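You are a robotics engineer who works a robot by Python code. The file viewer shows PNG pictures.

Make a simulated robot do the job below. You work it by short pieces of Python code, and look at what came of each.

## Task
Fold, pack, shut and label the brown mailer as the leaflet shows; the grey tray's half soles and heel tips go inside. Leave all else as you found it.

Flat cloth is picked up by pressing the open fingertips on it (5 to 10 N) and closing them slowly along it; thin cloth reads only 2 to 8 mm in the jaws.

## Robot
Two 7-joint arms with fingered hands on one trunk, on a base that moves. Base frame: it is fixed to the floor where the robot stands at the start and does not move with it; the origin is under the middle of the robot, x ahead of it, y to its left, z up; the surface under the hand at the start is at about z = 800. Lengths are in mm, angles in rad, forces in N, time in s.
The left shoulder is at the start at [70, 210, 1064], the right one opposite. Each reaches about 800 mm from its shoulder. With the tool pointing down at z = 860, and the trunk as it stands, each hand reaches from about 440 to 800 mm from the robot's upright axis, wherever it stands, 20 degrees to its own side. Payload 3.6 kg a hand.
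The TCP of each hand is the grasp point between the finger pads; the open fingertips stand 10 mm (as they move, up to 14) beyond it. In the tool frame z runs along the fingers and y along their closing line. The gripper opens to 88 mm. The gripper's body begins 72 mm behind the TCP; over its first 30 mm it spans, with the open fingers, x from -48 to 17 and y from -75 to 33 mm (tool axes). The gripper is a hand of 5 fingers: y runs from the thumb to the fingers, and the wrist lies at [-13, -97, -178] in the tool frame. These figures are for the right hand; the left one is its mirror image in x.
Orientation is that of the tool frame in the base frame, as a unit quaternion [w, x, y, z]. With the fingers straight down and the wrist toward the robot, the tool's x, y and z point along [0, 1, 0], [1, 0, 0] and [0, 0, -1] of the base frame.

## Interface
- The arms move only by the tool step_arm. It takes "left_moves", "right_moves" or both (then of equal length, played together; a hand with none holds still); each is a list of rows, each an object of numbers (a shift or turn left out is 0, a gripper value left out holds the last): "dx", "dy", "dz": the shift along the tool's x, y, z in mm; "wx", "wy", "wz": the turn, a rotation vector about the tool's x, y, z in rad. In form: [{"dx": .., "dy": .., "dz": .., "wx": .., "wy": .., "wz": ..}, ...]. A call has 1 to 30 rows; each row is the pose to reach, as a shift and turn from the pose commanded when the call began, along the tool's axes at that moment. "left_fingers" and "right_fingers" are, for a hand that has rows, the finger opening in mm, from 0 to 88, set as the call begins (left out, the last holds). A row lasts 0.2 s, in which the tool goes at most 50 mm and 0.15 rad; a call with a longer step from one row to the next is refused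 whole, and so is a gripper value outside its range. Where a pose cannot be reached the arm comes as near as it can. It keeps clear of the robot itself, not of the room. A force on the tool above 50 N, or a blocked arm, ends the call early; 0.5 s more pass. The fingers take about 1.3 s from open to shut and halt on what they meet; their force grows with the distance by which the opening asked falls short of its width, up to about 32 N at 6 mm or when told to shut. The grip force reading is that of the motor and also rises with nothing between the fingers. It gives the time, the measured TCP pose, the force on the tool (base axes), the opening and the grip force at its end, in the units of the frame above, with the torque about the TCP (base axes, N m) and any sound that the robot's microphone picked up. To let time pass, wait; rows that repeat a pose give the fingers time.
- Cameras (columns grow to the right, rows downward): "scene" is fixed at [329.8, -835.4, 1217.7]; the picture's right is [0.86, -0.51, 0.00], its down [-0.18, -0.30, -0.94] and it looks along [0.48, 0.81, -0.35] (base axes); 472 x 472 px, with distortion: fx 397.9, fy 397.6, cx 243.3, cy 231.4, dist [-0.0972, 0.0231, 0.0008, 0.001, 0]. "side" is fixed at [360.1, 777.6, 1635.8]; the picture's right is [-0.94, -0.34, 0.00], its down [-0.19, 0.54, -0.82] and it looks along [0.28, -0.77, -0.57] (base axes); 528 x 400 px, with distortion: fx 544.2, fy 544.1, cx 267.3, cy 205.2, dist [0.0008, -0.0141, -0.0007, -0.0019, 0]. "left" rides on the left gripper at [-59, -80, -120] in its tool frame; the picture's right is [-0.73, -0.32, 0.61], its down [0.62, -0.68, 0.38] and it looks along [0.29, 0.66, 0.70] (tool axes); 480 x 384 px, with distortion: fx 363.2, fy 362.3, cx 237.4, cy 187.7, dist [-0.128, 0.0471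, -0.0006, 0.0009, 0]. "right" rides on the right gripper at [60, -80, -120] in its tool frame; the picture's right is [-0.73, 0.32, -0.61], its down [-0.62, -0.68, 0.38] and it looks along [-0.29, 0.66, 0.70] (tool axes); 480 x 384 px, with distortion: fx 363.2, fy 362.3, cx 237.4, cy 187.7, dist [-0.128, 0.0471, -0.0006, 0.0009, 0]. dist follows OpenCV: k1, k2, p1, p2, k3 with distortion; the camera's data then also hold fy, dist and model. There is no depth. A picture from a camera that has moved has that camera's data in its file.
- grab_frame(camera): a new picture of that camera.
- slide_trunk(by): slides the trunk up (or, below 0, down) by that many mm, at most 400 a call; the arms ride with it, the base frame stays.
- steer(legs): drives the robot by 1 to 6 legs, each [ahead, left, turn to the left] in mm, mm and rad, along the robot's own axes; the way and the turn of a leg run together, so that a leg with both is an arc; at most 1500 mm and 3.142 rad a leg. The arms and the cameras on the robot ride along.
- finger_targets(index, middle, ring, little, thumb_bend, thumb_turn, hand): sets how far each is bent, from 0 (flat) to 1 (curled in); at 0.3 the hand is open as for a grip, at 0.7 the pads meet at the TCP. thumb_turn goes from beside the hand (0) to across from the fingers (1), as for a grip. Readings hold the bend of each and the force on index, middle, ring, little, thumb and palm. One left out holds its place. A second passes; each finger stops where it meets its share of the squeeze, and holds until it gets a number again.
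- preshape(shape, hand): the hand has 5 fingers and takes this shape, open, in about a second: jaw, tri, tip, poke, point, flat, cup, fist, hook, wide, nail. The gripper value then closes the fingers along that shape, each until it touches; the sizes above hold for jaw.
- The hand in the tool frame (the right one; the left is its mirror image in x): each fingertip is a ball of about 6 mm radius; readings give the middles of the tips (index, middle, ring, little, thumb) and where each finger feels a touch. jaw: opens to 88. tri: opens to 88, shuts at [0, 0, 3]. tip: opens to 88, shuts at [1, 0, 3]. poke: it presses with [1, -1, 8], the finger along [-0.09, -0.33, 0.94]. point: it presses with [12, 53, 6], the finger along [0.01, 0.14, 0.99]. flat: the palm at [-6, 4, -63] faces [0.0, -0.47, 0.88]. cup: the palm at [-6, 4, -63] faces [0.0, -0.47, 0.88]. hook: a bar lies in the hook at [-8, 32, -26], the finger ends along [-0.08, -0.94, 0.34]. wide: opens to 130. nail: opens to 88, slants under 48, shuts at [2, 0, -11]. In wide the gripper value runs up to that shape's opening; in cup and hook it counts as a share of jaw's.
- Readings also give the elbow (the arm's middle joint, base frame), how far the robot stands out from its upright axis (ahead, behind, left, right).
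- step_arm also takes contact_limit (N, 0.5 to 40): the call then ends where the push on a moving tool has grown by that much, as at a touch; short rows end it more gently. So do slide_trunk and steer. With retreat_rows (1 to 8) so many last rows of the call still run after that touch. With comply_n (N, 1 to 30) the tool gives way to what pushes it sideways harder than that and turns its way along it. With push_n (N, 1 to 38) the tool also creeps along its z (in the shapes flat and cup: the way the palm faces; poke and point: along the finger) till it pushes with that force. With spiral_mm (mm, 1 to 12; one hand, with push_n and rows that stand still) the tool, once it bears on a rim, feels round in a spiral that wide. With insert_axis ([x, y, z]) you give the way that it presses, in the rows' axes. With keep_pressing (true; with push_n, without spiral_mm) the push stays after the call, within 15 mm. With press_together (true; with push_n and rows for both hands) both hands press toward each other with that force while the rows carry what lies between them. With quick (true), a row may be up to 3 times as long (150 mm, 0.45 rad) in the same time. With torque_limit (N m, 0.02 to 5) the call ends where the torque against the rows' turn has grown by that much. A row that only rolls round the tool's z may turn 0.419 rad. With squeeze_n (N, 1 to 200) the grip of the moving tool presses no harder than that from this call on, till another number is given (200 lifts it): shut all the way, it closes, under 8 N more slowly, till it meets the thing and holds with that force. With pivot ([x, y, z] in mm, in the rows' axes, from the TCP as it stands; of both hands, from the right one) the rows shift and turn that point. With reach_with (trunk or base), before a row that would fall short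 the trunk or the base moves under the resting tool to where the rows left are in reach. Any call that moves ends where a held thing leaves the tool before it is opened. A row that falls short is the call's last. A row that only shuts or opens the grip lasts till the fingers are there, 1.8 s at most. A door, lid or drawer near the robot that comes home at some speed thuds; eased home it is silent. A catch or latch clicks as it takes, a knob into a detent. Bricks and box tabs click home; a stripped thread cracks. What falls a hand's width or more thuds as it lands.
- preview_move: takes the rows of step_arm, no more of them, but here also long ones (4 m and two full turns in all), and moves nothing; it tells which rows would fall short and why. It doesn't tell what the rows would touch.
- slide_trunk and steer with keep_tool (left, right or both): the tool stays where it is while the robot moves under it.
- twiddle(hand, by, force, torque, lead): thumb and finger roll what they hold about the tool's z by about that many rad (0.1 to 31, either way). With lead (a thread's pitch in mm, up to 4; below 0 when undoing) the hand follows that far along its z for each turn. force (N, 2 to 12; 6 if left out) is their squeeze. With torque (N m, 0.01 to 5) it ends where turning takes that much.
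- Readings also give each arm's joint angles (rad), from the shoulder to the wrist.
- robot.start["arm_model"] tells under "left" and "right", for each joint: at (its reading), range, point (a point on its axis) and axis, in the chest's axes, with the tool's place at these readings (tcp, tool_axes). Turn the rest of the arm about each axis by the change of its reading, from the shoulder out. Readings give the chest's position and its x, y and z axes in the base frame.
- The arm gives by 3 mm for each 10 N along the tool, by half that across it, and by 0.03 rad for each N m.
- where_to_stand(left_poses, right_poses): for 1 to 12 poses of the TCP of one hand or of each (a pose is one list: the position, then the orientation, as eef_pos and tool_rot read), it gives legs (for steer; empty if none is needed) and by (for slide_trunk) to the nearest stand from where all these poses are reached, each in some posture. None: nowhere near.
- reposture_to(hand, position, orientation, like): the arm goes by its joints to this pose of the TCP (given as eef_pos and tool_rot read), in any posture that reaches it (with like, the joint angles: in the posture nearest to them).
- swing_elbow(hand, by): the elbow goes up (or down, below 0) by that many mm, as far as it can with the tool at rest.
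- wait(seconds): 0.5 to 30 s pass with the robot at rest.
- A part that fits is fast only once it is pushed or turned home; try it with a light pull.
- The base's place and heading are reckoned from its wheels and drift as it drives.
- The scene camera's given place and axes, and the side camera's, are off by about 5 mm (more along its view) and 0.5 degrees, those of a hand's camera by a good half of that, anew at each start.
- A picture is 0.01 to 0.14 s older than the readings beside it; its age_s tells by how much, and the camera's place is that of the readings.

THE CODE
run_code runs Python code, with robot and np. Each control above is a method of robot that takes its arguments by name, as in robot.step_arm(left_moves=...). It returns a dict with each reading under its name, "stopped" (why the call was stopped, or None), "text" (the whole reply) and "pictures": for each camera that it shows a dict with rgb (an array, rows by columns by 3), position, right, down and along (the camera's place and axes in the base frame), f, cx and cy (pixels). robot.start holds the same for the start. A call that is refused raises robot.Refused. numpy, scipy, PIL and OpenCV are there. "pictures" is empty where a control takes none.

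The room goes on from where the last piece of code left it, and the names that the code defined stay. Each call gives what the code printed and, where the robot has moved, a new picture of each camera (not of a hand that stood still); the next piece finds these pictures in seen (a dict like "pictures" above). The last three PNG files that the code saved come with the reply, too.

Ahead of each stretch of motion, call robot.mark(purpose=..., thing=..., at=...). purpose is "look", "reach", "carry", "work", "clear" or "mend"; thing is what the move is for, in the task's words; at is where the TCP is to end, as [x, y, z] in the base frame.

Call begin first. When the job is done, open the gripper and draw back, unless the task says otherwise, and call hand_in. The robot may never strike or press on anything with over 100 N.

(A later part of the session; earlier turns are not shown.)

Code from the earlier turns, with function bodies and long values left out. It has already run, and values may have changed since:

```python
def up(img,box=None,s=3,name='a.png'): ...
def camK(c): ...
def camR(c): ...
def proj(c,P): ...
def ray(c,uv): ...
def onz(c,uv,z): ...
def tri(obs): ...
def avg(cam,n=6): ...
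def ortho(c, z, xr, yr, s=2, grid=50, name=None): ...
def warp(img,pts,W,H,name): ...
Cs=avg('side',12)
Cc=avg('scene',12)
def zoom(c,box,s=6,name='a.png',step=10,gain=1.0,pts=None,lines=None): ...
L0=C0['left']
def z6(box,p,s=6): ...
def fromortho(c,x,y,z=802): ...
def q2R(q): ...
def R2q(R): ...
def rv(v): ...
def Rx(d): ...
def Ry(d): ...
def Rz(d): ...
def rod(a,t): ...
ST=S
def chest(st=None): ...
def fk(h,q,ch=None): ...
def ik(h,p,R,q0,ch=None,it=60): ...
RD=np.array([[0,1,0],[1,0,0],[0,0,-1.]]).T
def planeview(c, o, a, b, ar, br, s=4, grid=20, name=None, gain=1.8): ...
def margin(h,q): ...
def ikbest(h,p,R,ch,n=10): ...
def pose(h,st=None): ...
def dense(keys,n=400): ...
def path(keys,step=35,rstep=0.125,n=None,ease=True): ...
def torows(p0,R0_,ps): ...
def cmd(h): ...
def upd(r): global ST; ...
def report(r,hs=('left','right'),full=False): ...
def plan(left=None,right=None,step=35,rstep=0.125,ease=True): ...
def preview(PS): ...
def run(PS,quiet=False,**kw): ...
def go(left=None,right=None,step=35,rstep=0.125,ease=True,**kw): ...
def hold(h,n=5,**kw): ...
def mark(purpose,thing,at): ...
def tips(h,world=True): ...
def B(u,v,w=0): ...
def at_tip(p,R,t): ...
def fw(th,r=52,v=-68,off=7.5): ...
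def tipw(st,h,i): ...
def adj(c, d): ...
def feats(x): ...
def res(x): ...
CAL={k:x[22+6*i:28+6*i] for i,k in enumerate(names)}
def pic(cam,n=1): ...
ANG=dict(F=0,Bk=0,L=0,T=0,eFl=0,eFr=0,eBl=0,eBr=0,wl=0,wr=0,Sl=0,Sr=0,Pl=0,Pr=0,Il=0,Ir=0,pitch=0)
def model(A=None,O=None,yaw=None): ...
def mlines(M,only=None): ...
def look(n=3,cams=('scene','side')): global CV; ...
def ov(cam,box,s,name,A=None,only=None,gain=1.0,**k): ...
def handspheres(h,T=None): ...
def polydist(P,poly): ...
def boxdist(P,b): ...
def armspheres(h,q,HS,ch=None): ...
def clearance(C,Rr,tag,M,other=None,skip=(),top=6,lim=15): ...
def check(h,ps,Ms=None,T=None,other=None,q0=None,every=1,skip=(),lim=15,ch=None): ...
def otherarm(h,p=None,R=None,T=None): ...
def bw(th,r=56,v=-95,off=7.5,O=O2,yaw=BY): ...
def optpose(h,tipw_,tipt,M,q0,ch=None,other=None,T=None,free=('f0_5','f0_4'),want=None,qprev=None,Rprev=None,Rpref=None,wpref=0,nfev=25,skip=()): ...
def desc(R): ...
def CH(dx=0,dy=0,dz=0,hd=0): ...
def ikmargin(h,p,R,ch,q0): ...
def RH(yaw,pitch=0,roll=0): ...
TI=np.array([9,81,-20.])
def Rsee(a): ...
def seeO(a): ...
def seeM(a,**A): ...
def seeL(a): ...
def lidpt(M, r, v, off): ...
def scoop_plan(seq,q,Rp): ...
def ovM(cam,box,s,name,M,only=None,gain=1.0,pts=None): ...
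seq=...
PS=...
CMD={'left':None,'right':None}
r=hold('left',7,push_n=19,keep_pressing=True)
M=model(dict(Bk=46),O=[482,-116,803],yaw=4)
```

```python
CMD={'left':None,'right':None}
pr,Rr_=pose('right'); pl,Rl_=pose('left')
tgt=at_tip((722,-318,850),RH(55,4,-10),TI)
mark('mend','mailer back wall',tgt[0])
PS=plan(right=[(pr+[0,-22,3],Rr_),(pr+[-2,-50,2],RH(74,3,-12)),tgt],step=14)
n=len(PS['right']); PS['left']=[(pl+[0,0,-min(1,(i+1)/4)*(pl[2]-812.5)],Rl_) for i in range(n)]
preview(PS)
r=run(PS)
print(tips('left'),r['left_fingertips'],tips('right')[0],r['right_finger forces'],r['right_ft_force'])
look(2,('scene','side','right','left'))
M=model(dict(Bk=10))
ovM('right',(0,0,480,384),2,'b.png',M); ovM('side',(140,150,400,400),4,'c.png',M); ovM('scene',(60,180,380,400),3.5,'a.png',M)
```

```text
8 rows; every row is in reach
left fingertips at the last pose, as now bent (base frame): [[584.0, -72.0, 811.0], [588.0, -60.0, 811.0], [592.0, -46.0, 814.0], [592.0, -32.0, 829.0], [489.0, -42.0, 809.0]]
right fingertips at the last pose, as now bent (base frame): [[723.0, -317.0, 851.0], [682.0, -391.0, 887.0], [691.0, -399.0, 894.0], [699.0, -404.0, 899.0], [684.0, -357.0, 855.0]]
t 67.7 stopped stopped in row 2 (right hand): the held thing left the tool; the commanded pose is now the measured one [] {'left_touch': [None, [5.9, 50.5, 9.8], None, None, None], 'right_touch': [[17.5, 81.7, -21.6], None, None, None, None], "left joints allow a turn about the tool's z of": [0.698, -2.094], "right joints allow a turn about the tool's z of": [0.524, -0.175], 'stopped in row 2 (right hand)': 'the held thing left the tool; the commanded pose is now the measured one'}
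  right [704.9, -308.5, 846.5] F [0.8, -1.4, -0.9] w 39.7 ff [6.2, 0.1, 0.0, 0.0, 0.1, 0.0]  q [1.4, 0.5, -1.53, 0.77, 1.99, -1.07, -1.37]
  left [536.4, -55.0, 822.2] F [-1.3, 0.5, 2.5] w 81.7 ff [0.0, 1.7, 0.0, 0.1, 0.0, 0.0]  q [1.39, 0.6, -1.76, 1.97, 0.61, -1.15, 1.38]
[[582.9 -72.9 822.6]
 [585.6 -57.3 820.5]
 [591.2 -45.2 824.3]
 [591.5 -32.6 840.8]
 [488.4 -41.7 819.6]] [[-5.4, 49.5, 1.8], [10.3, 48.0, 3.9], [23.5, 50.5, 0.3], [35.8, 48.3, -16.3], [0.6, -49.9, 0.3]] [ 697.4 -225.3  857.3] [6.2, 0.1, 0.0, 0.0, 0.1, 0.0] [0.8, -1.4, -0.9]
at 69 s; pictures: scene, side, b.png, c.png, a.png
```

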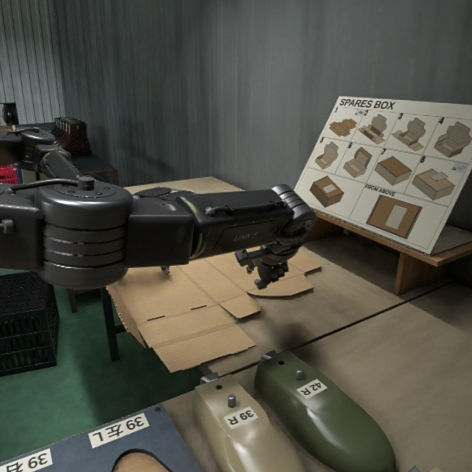

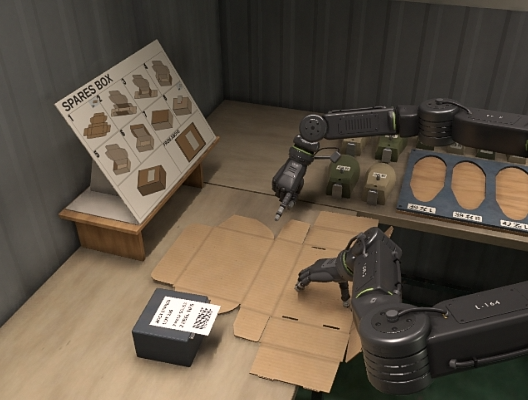

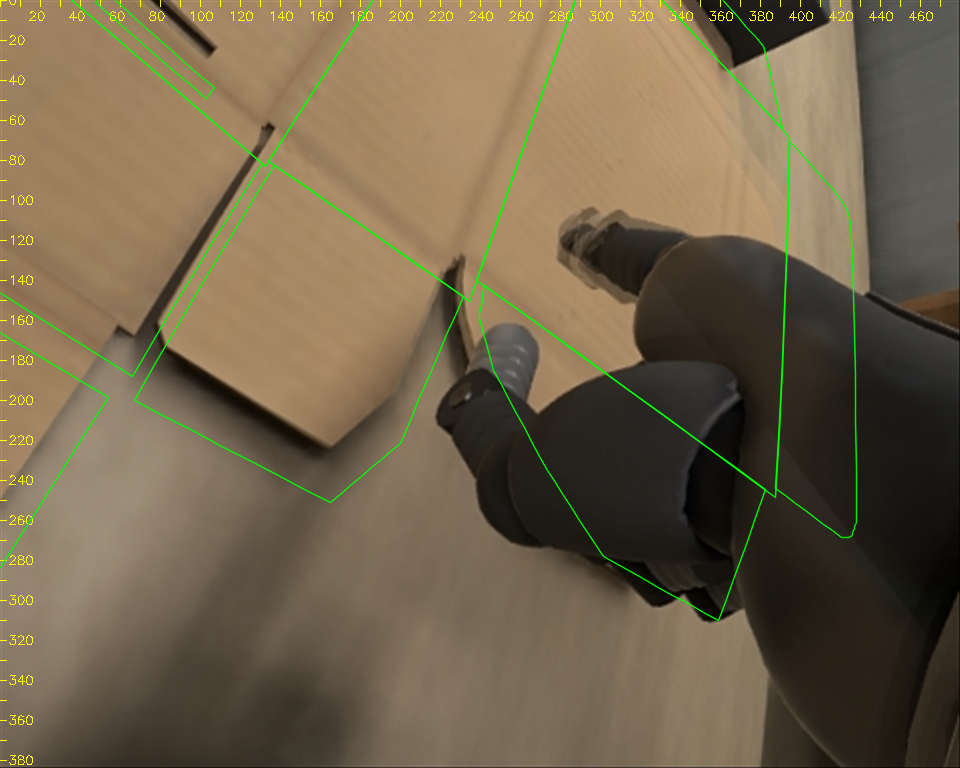

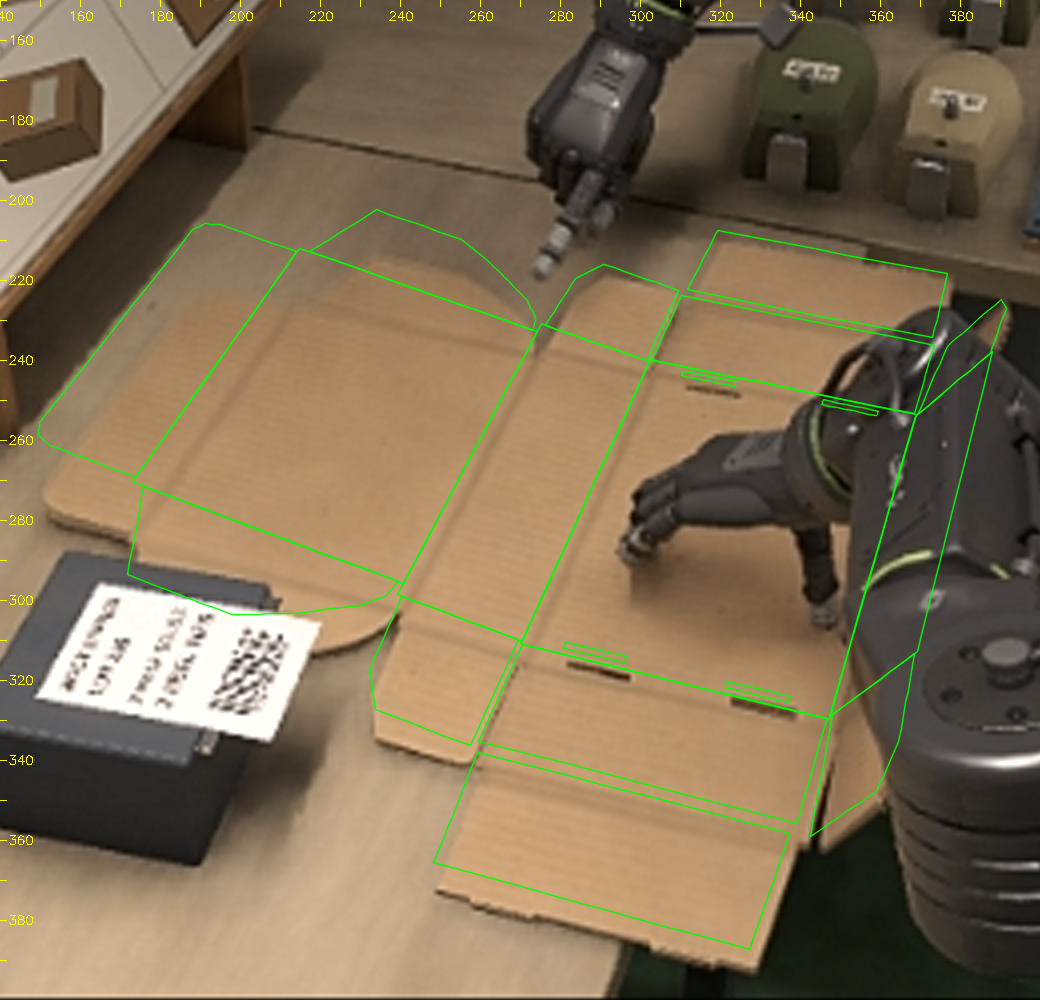

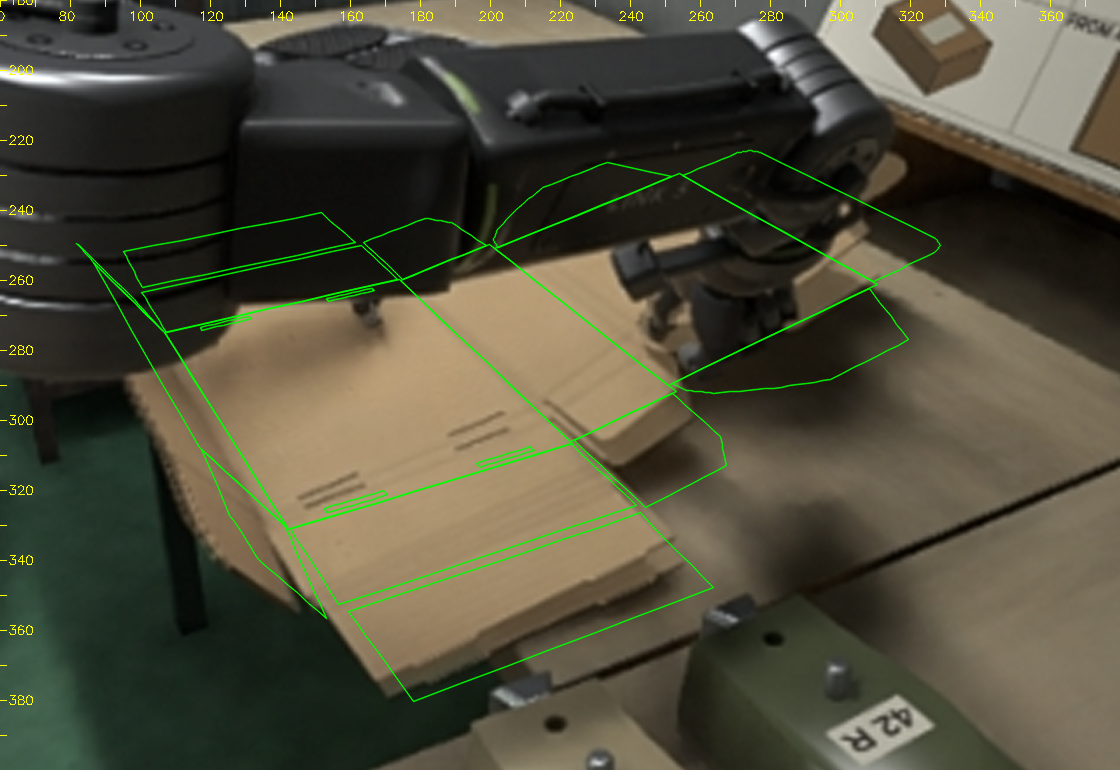

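```python
CMD={'left':None,'right':None}
r=upd(robot.preshape(shape='wide',hand='right')); print(r['right_fingertips'],r['right_bend'],r['right_width'])
look(3,('scene','side','right','left'))
BO=np.array([472,-105,803.]); BY=1.0
M=model()
ovM('right',(0,0,480,384),2,'b.png',M); ovM('side',(140,150,400,400),4,'c.png',M); ovM('left',(0,0,480,384),2,'a.png',M)
```

```text
[[4.9, 70.8, -13.1], [-8.9, 64.8, -8.3], [-23.1, 62.7, -10.1], [-40.0, 56.8, -23.4], [2.0, -68.8, -10.1]] [0.13, 0.2, 0.2, 0.16, 0.0, 0.84] 107.2
at 75 s; pictures: scene, right, side, b.png, c.png, a.png
```

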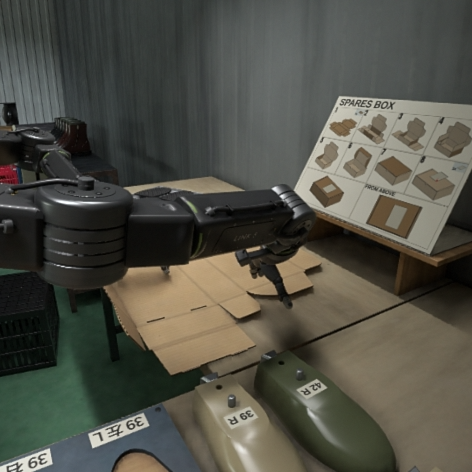

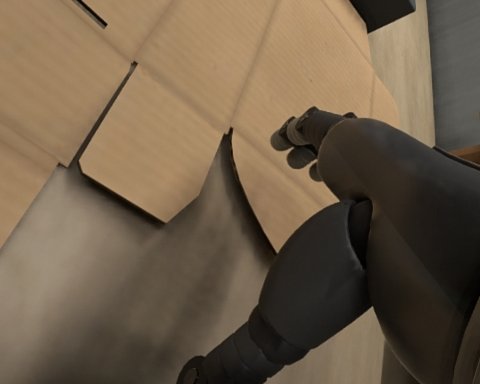

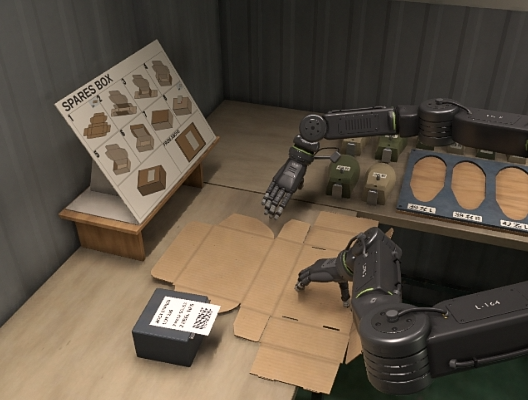

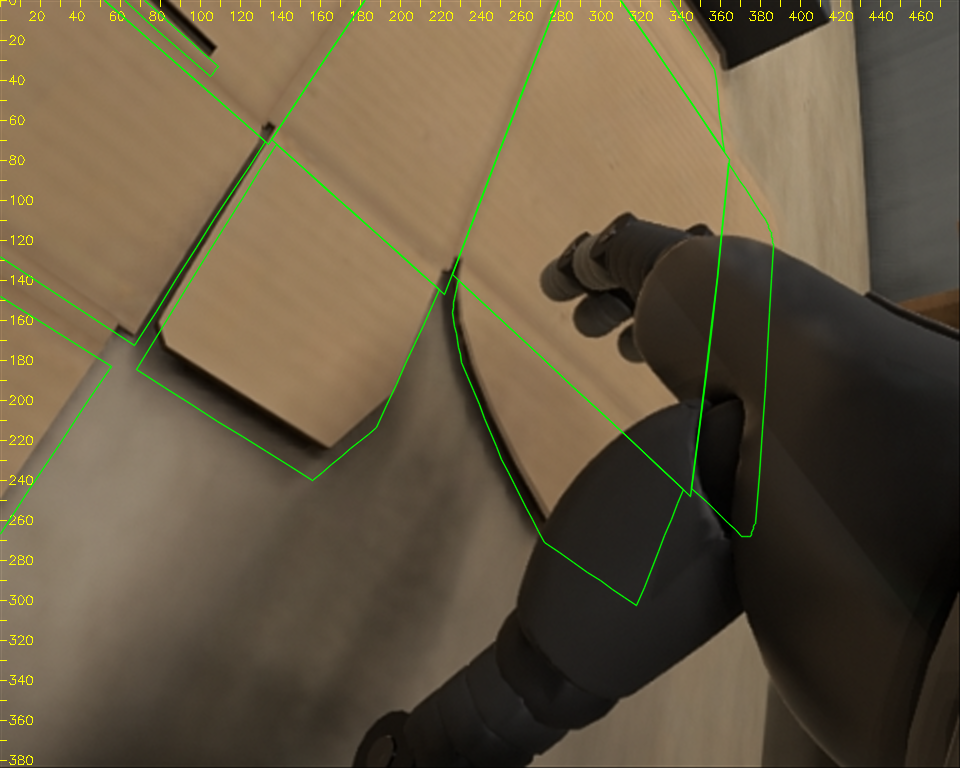

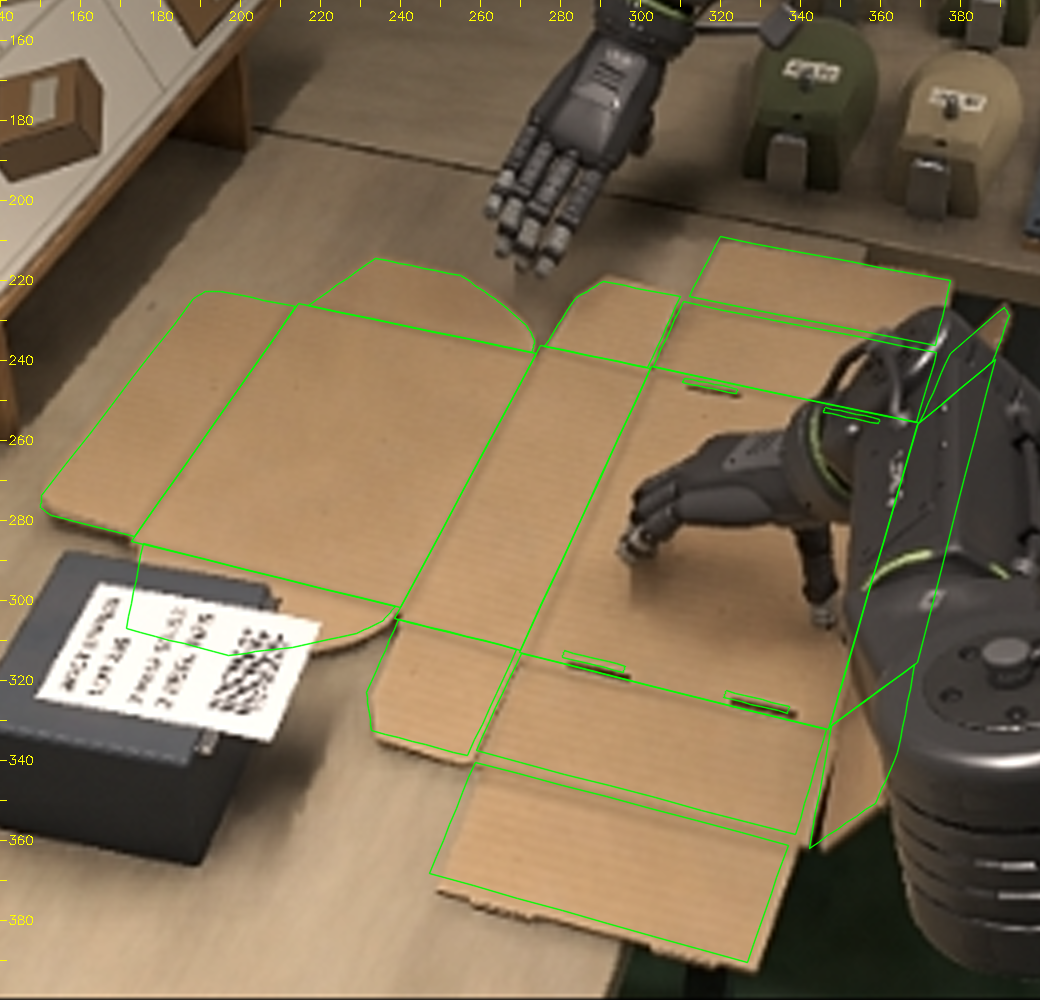

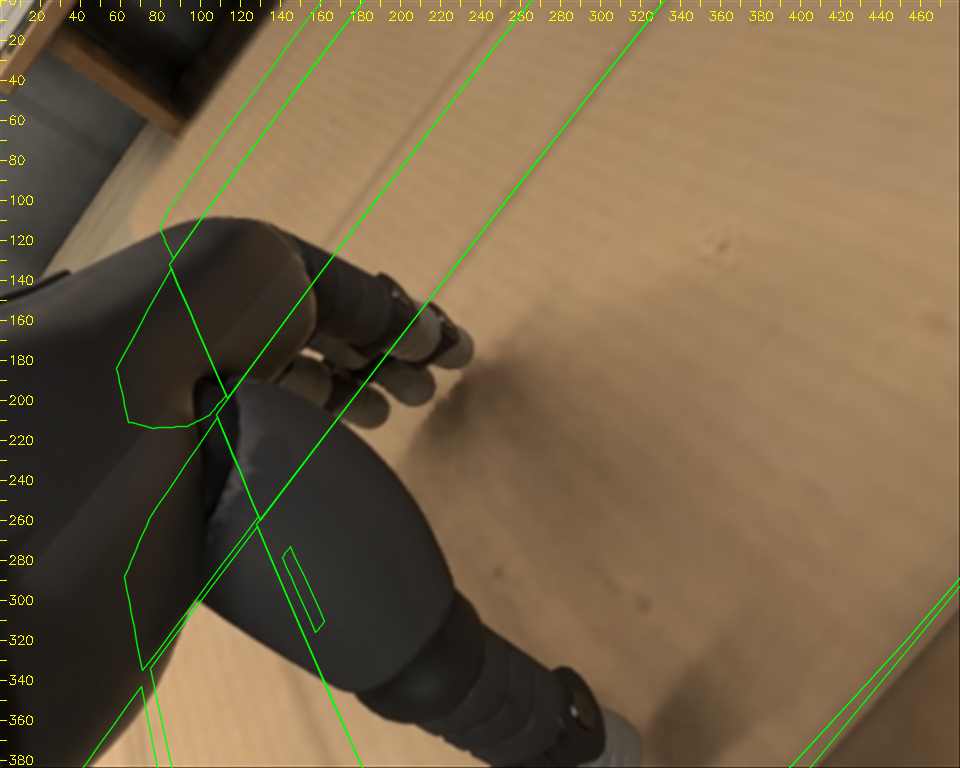

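```python
BO=np.array([471,-102,803.]); BY=0.7; EP=np.array([534,-102,800.])
CsA=adj(Cs,CAL['side']); CcA=adj(Cc,CAL['scene']); L0A=adj(L0,CAL['left'])
print(onz(CsA,[(148.7,324.3),(164.7,295.7),(220.5,306),(207.7,335.7)],872))
print('printer top far right',tri([(CsA,(120+220/6,250+227/6)),(CcA,(233.5,211))]))
Rl1=Rz(-22)@RD; pl0=np.array([529,-120,810.8]); Rl0=Rsee(1.8)@Rl1
print(pl0+np.array([[-5.9,48.6,1.8],[8.7,50.4,2.8],[23.5,50.5,0.3],[-0.5,-50.7,1.0]])@Rl0.T)
preview({'left':[(pl0+[0,0,10],Rl0)]+[seeL(a) for a in (0,7,14,21,25)]})
TW=np.array([[5,70.8,-13],[-9,72,-11],[-23,70,-13],[-40,60,-25],[2,-69,-10]]); TI=TW[0]
def scoop_plan(seq,q,Rp):
    out=[]
    for a,Bk,L,r_,v,off,wr in seq:
        M=seeM(a,Bk=Bk,L=L,wr=wr); tp=lidpt(M,r_,v,off)
        q,P,Rm,c,cl=optpose('right',tp,TI,M,q,None,otherarm('left',*seeL(a)),T=TW,Rprev=Rp,qprev=q,want=dict(wr=.3,eBr=.8),nfev=20)
        Rp=Rm; out.append((tp,Rm)); print((a,Bk,r_,v),tp,desc(Rm),'c%.0f'%c,'m%.2f'%margin('right',q).min(),'q4 %.2f'%q[3],cl)
    return out
seq=[(25,0,-1,126,-200,48,0),(25,0,-1,124,-140,45,0),(25,0,0,124,-114,26,25),(25,2,3,124,-106,9,38),(0,38,8,134,-106,8,35),(0,60,10,110,-102,8,25),(0,80,5,78,-96,8,12),(0,100,0,57,-92,7,8),(0,120,0,57,-90,7,5),(0,142,0,57,-90,7,5)]
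SP=scoop_plan(seq,np.array(ST['right_joint angles']),RH(65,-8,-15))
```

```text
[[813.7 189.1 872. ]
 [822.3 112.1 872. ]
 [706.9 100.5 872. ]
 [698.4 177.  872. ]]
printer top far right (array([847.3,  98.8, 872.7]), [array([0.2, 0.2]), array([ 0.2, -0.1])])
[[ 571.9 -143.7  810.3]
 [ 579.1 -130.8  809.6]
 [ 584.6 -117.1  812.2]
 [ 481.9 -101.5  808.3]]
6 rows; every row is in reach
left fingertips at the last pose, as now bent (base frame): [[565.0, -144.0, 825.0], [571.0, -130.0, 826.0], [574.0, -118.0, 833.0], [568.0, -105.0, 848.0], [483.0, -101.0, 786.0]]
(25, 0, 126, -200) [ 761.  -298.4  852.3] yaw 64 pitch -7 roll -15 c0 m0.52 q4 0.60 []
(25, 0, 124, -140) [ 757.2 -238.5  854.3] yaw 65 pitch -15 roll -13 c2 m0.57 q4 0.67 [(-0.2, 'wr', 'f1_1')]
(25, 0, 124, -114) [ 749.2 -212.6  872.7] yaw 66 pitch -24 roll -9 c3 m0.54 q4 0.67 [(1.3, 'wr', 'f1_2')]
(25, 2, 124, -106) [ 739.5 -204.7  894.9] yaw 58 pitch -34 roll 8 c25 m0.32 q4 0.48 [(-3.7, 'wr', 'f0_4'), (-3.6, 'L', 'f0_4'), (3.1, 'eBr', 'f4_1')]
(0, 38, 134, -106) [ 742.3 -204.7  885.5] yaw 55 pitch -30 roll 12 c29 m0.35 q4 0.44 [(-4.9, 'wr', 'f0_3'), (-4.2, 'L', 'f0_4'), (3.0, 'eBr', 'f4_4')]
(0, 60, 110, -102) [ 693.4 -201.3  897.9] yaw 67 pitch -34 roll 10 c16 m0.24 q4 0.57 [(-2.4, 'wr', 'f0_3'), (-2.3, 'L', 'f0_4'), (3.5, 'eBr', 'f4_5')]
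(0, 80, 78, -96) [ 658.  -195.7  879.1] yaw 62 pitch -26 roll 24 c15 m0.24 q4 0.77 [(-0.5, 'wr', 'f0_1'), (1.4, 'L', 'f0_3'), (3.6, 'Ir', 'f4_5')]
(0, 100, 57, -92) [ 634.1 -192.   860.6] yaw 65 pitch -18 roll 26 c3 m0.25 q4 0.87 [(1.6, 'Bk', 'f0_5'), (3.8, 'Ir', 'f4_5')]
(0, 120, 57, -90) [ 614.5 -190.3  856.6] yaw 67 pitch -16 roll 27 c0 m0.25 q4 0.96 [(1.5, 'Bk', 'f0_5'), (3.9, 'Ir', 'f4_5')]
(0, 142, 57, -90) [ 595.9 -190.5  844.8] yaw 69 pitch -11 roll 24 c1 m0.34 q4 1.11 [(1.7, 'Bk', 'f0_5'), (3.9, 'Ir', 'f4_5')]
at 78 s; pictures: scene, side
```

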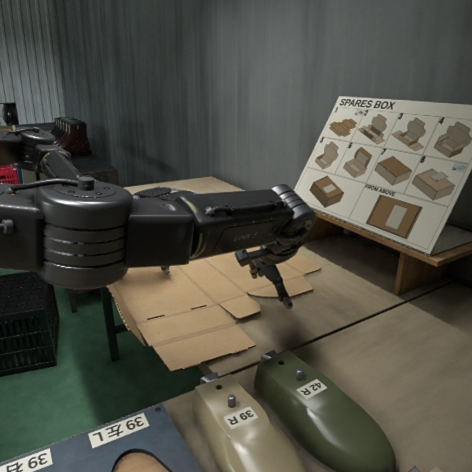

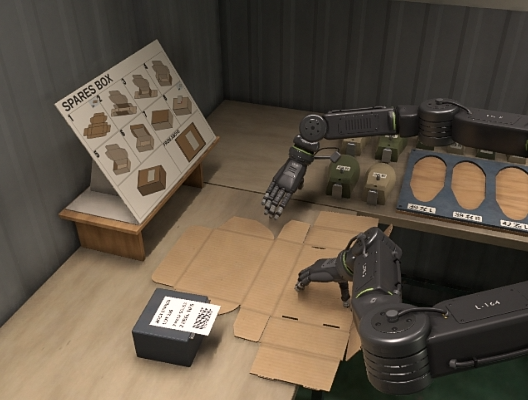

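```python
pl,Rl_=pose('left')
PS=plan(right=[at_tip((735,-285,868),RH(70,-2,-13),TI),at_tip((756,-312,868),RH(62,-7,-14),TI)],left=[(np.array([531,-100,822.]),Rz(-20)@RD),(pl0+[0,0,4],Rl0),(pl0+[0,0,0.7],Rl0)],step=22)
check('right',PS['right'][-1:],seeM(25),T=TW,other=otherarm('left',*seeL(25)),lim=25)
mark('reach','mailer back wall',PS['right'][-1][0])
r=run(PS); print(r['right_fingertips'])
mark('work','mailer base, rocked to lift the lid',seeL(25)[0])
CMD['left']=(pl0,Rl0)
r=run({'left':[seeL(a) for a in (0,1.5,4,7,10,13,16,19,22,24,25)]},push_n=5)
print(r['left_fingertips'],tips('left'))
look(2,('scene','side','right'))
M=seeM(25,Bk=1,L=-1)
ovM('right',(0,0,480,384),2,'b.png',M); ovM('side',(140,150,400,400),4,'c.png',M)
```

```text
0 [ 731. -377.  848.] ik 0/0 m0.53 j6 []
t 80.1 stopped None [] {'left_touch': [None, None, None, None, [0.3, -50.0, 7.1]], "left joints allow a turn about the tool's z of": [0.698, -1.92], "right joints allow a turn about the tool's z of": [0.349, -0.175]}
  left [527.3, -120.6, 811.4] F [-0.5, -0.2, 0.9] w 81.9 ff [0.1, 0.0, 0.0, 0.0, 0.9, 0.0]  err [-1.7 -0.6 -0.1] 0.5deg q [1.36, 0.42, -1.77, 1.86, 0.62, -1.14, 1.33]
  right [730.2, -375.6, 846.7] F [-0.1, 0.3, 0.0] w 129.6 ff [0.1, 0.1, 0.0, 0.0, 0.1, 0.0]  err [-0.5  1.  -1.4] 0.2deg q [1.31, 0.63, -1.39, 0.75, 2.06, -0.87, -1.32]
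[[4.9, 70.8, -13.1], [-8.9, 70.6, -10.9], [-22.7, 70.7, -14.6], [-39.1, 64.9, -31.3], [-0.2, -70.4, -13.1]]
t 83.0 stopped None [] {'left_touch': [None, [5.6, 52.6, 10.0], None, None, [-2.5, -52.0, 6.4]], "left joints allow a turn about the tool's z of": [1.396, 0.0]}
  left [522.7, -121.0, 807.7] F [-2.4, -0.2, 4.3] w 78.4 ff [0.0, 1.7, 0.0, 0.1, 2.8, 0.1]  q [1.23, 0.41, -1.87, 1.99, -0.04, -1.34, 1.53]
[[-5.4, 49.5, 1.8], [8.8, 49.8, 3.6], [23.5, 50.5, 0.3], [35.8, 48.3, -16.3], [0.6, -46.6, 1.1]] [[ 562.6 -144.8  825.5]
 [ 568.5 -131.8  826.6]
 [ 572.5 -118.5  832.4]
 [ 567.4 -106.4  848.6]
 [ 484.8 -102.7  787.6]]
at 84 s; pictures: scene, right, left, side, b.png, c.png
```

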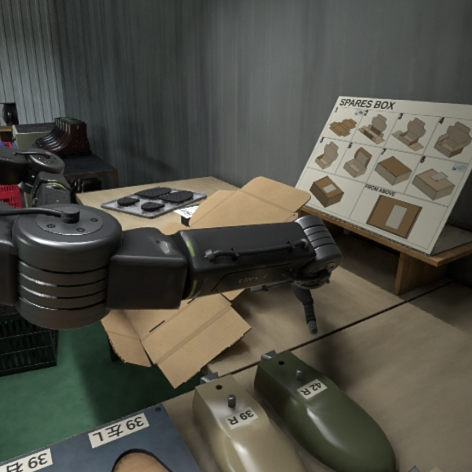

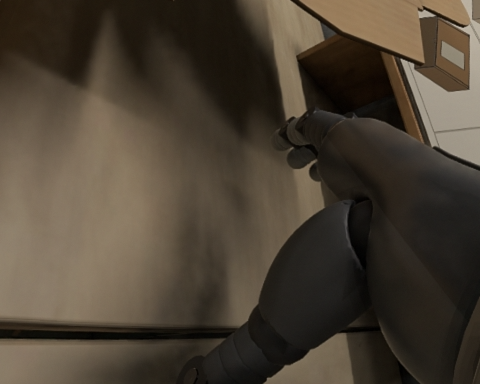

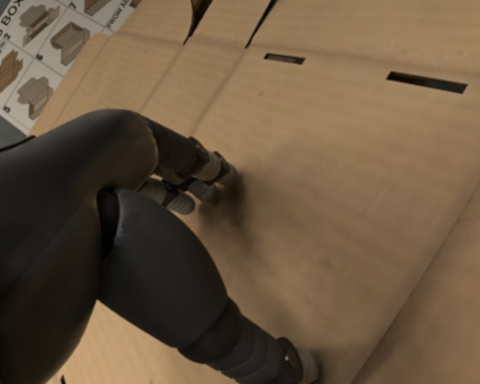

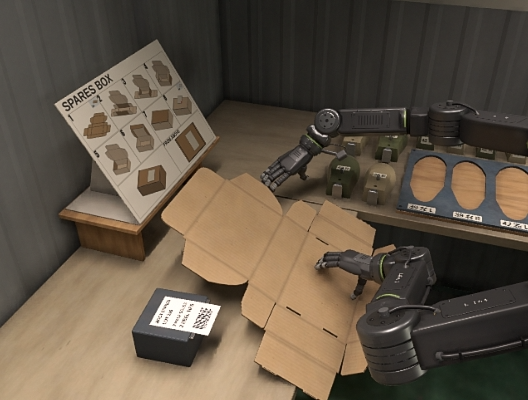

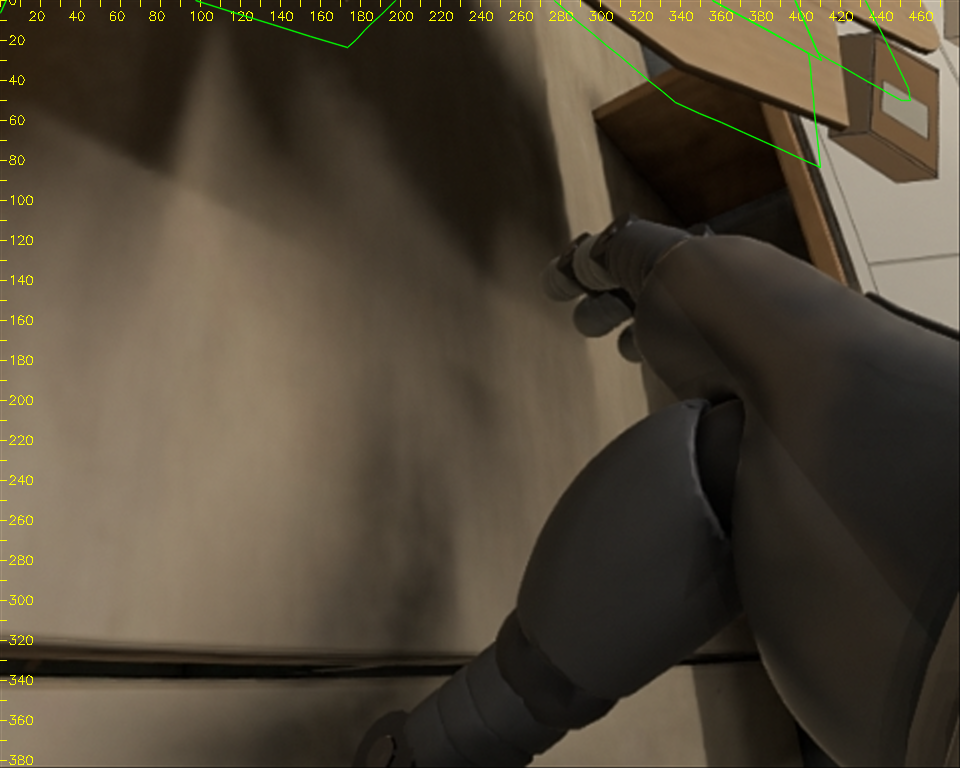

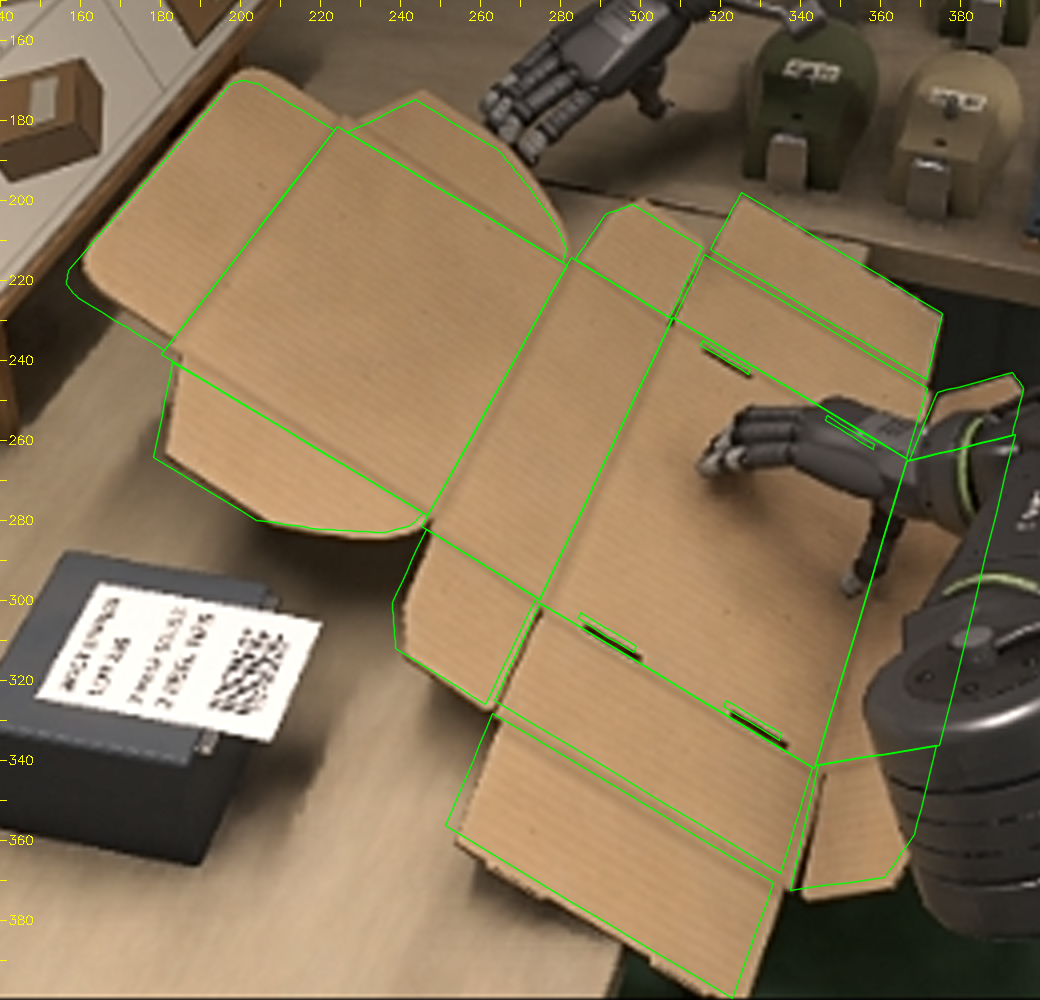

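```python
BO=np.array([469.5,-100.5,803.]); BY=0.5
TW=np.array(ST['right_fingertips']); TI=TW[0]
M=seeM(25,Bk=4,L=-2)
keys=[at_tip(lidpt(M,124,-150,42),RH(64,-16,-8),TI),at_tip(lidpt(M,120,-112,27),RH(62,-25,0),TI),at_tip(lidpt(M,120,-98,14),RH(60,-29,5),TI)]
PS=plan(right=keys,step=18); preview(PS)
check('right',PS['right'],M,other=otherarm('left'),lim=8)
print([k[0]+k[1]@TI for k in keys])
```

```text
9 rows; every row is in reach
right fingertips at the last pose, as now bent (base frame): [[736.0, -196.0, 887.0], [748.0, -202.0, 885.0], [760.0, -209.0, 886.0], [769.0, -229.0, 897.0], [678.0, -306.0, 818.0]]
0 [ 731. -368.  845.] ik 0/0 m0.53 j6 []
1 [ 731. -352.  840.] ik 0/0 m0.52 j6 []
2 [ 731. -335.  836.] ik 0/0 m0.52 j6 []
3 [ 731. -318.  833.] ik 0/0 m0.50 j6 [(6.4, 'wr', 'f1_2')]
4 [ 730. -301.  833.] ik 0/0 m0.48 j6 [(1.6, 'wr', 'f1_1')]
5 [ 726. -285.  833.] ik 0/0 m0.47 j6 [(-6.9, 'wr', 'f1_1')]
6 [ 720. -269.  834.] ik 0/0 m0.47 j6 [(-8.8, 'wr', 'f1_1')]
7 [ 715. -253.  837.] ik 0/0 m0.46 j6 [(-8.5, 'wr', 'f2_1'), (1.1, 'L', 'f0_3'), (4.9, 'eBr', 'f4_1')]
8 [ 712. -246.  841.] ik 0/0 m0.45 j6 [(-8.4, 'wr', 'f2_2'), (-3.5, 'L', 'f0_3'), (1.2, 'eBr', 'f4_1')]
[array([ 752.8, -248. ,  864.3]), array([ 742.1, -210.1,  875.8]), array([ 736.1, -196.1,  887.4])]
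at 86 s; pictures: scene, side
```

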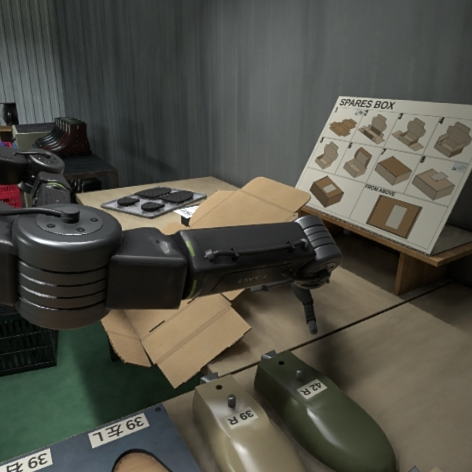

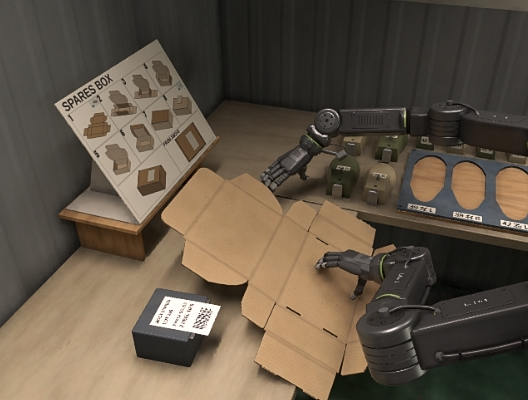

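```python
Rin=RH(67,-23,-3)
keys=[at_tip(lidpt(M,124,-160,52),RH(65,-15,-10),TI),at_tip(lidpt(M,120,-122,40),RH(67,-21,-6),TI),at_tip(lidpt(M,118,-106,33),Rin,TI),at_tip(lidpt(M,116,-102,20),Rin,TI)]
PS=plan(right=keys,step=18); preview(PS)
check('right',PS['right'],M,other=otherarm('left'),lim=8)
print([k[0]+k[1]@TI for k in keys])
```

```text
9 rows; every row is in reach
right fingertips at the last pose, as now bent (base frame): [[735.0, -200.0, 880.0], [748.0, -205.0, 879.0], [760.0, -212.0, 883.0], [769.0, -229.0, 897.0], [688.0, -322.0, 825.0]]
0 [ 732. -370.  844.] ik 0/0 m0.52 j6 []
1 [ 735. -355.  835.] ik 0/0 m0.51 j6 []
2 [ 736. -339.  829.] ik 0/0 m0.48 j6 []
3 [ 736. -323.  825.] ik 0/0 m0.45 j4 []
4 [ 735. -306.  826.] ik 0/0 m0.39 j4 []
5 [ 732. -289.  827.] ik 0/0 m0.38 j4 [(0.5, 'wr', 'f1_1')]
6 [ 728. -272.  828.] ik 0/0 m0.35 j4 [(-2.7, 'wr', 'f1_1'), (7.9, 'table', 'f4_5')]
7 [ 722. -259.  834.] ik 0/0 m0.40 j6 [(-8.3, 'wr', 'f1_1'), (4.4, 'L', 'f0_3')]
8 [ 717. -258.  841.] ik 0/0 m0.44 j6 [(-9.3, 'wr', 'f3_1'), (-1.8, 'L', 'f0_3')]
[array([ 757.5, -257.9,  855.4]), array([ 748.1, -220. ,  864.3]), array([ 743. , -204.1,  869.6]), array([ 735.3, -200.1,  880.3])]
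at 88 s; pictures: scene, side
```

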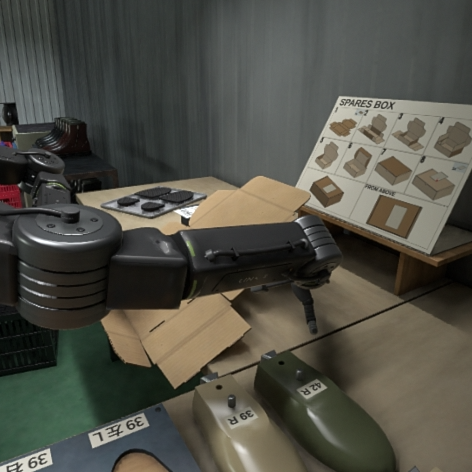

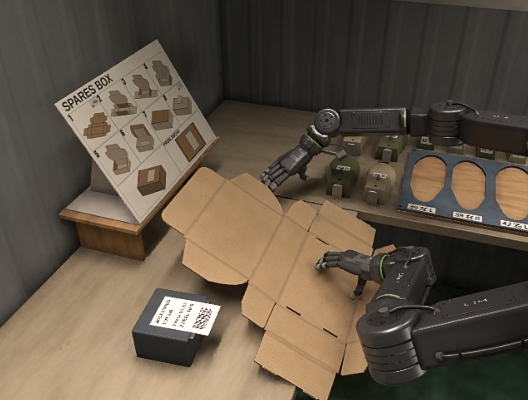

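```python
mark('reach','mailer back wall',PS['right'][-1][0])
r=run(PS); print(tips('right')[0],r['left_finger forces'])
mark('work','mailer back wall',seeL(0)[0])
CMD['left']=None
ps=[seeL(a) for a in (24,22,19,16,13,10,7,4,1,-1,-2.5)]
off=pose('left')[0]-seeL(25)[0]
ps=[(p+off*(1-(i+1)/11)+[0,0,-2.0*(i+1)/11],R) for i,(p,R) in enumerate(ps)]
r=run({'left':ps})
r=hold('left',3,push_n=17,keep_pressing=True)
print(tips('left'),r['left_fingertips'],tips('right')[0],r['right_finger forces'],r['right_ft_force'])
look(2,('scene','side','right'))
M=model(dict(Bk=40,L=8,wr=25))
ovM('right',(0,0,480,384),2,'b.png',M); ovM('side',(140,100,400,400),4,'c.png',M); ovM('scene',(60,140,380,400),3.5,'a.png',M)
```

```text
t 90.8 stopped None [] {'left_touch': [None, [7.1, 53.5, 9.1], None, None, [-1.0, -46.8, 6.8]], 'right_touch': [[11.8, 30.3, -69.0], None, None, None, None], "right joints allow a turn about the tool's z of": [0.524, -0.175]}
  right [717.3, -257.8, 840.6] F [0.5, -0.9, -1.1] w 129.6 ff [1.6, 0.1, 0.0, 0.0, 0.0, 0.0]  err [ 0.4 -0.1 -0.2] 0.2deg q [1.21, 0.48, -1.26, 0.67, 2.31, -0.95, -1.45]
[ 735.9 -200.3  880. ] [0.0, 3.8, 0.1, 0.2, 0.5, 0.1]
t 93.6 stopped None [] {'left_touch': [None, [8.3, 51.8, 10.4], None, None, None], 'right_touch': [[13.9, 45.1, -55.6], None, None, None, None], "left joints allow a turn about the tool's z of": [2.094, -1.745]}
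  left [532.0, -119.1, 812.6] F [-3.1, 0.3, 13.5] w 87.7 ff [0.1, 13.4, 0.0, 0.1, 0.0, 0.0]  err [2.5 0.9 3.6] 1.2deg q [1.33, 0.42, -1.72, 1.84, 0.66, -1.14, 1.27]
t 95.0 stopped None [] {'left_mean force': [-4.49, 0.95, 14.2], 'left_still pressing with': 17, 'left_touch': [None, [7.3, 52.4, 9.0], None, None, None], 'right_mean force': [1.72, -1.59, -2.51], 'right_touch': [[14.1, 45.4, -54.4], None, None, None, None], "left joints allow a turn about the tool's z of": [2.094, -1.745]}
  left [531.4, -120.6, 810.8] F [-5.4, 0.8, 15.8] w 87.1 ff [0.0, 14.7, 0.1, 0.0, 0.1, 0.0]  q [1.33, 0.42, -1.72, 1.83, 0.65, -1.14, 1.27]
[[ 575.4 -144.   809.5]
 [ 580.5 -130.7  808.6]
 [ 587.  -117.5  811.1]
 [ 589.3 -105.2  827.7]
 [ 484.8 -102.4  808.7]] [[-5.4, 49.5, 1.8], [8.8, 49.3, 2.8], [23.5, 50.5, 0.3], [35.8, 48.3, -16.3], [-0.4, -50.0, 1.5]] [ 733.9 -199.7  879.1] [2.2, 0.1, 0.0, 0.1, 0.0, 1.1] [1.6, -1.4, -3.1]
at 95 s; pictures: scene, right, left, side, b.png, c.png, a.png
```

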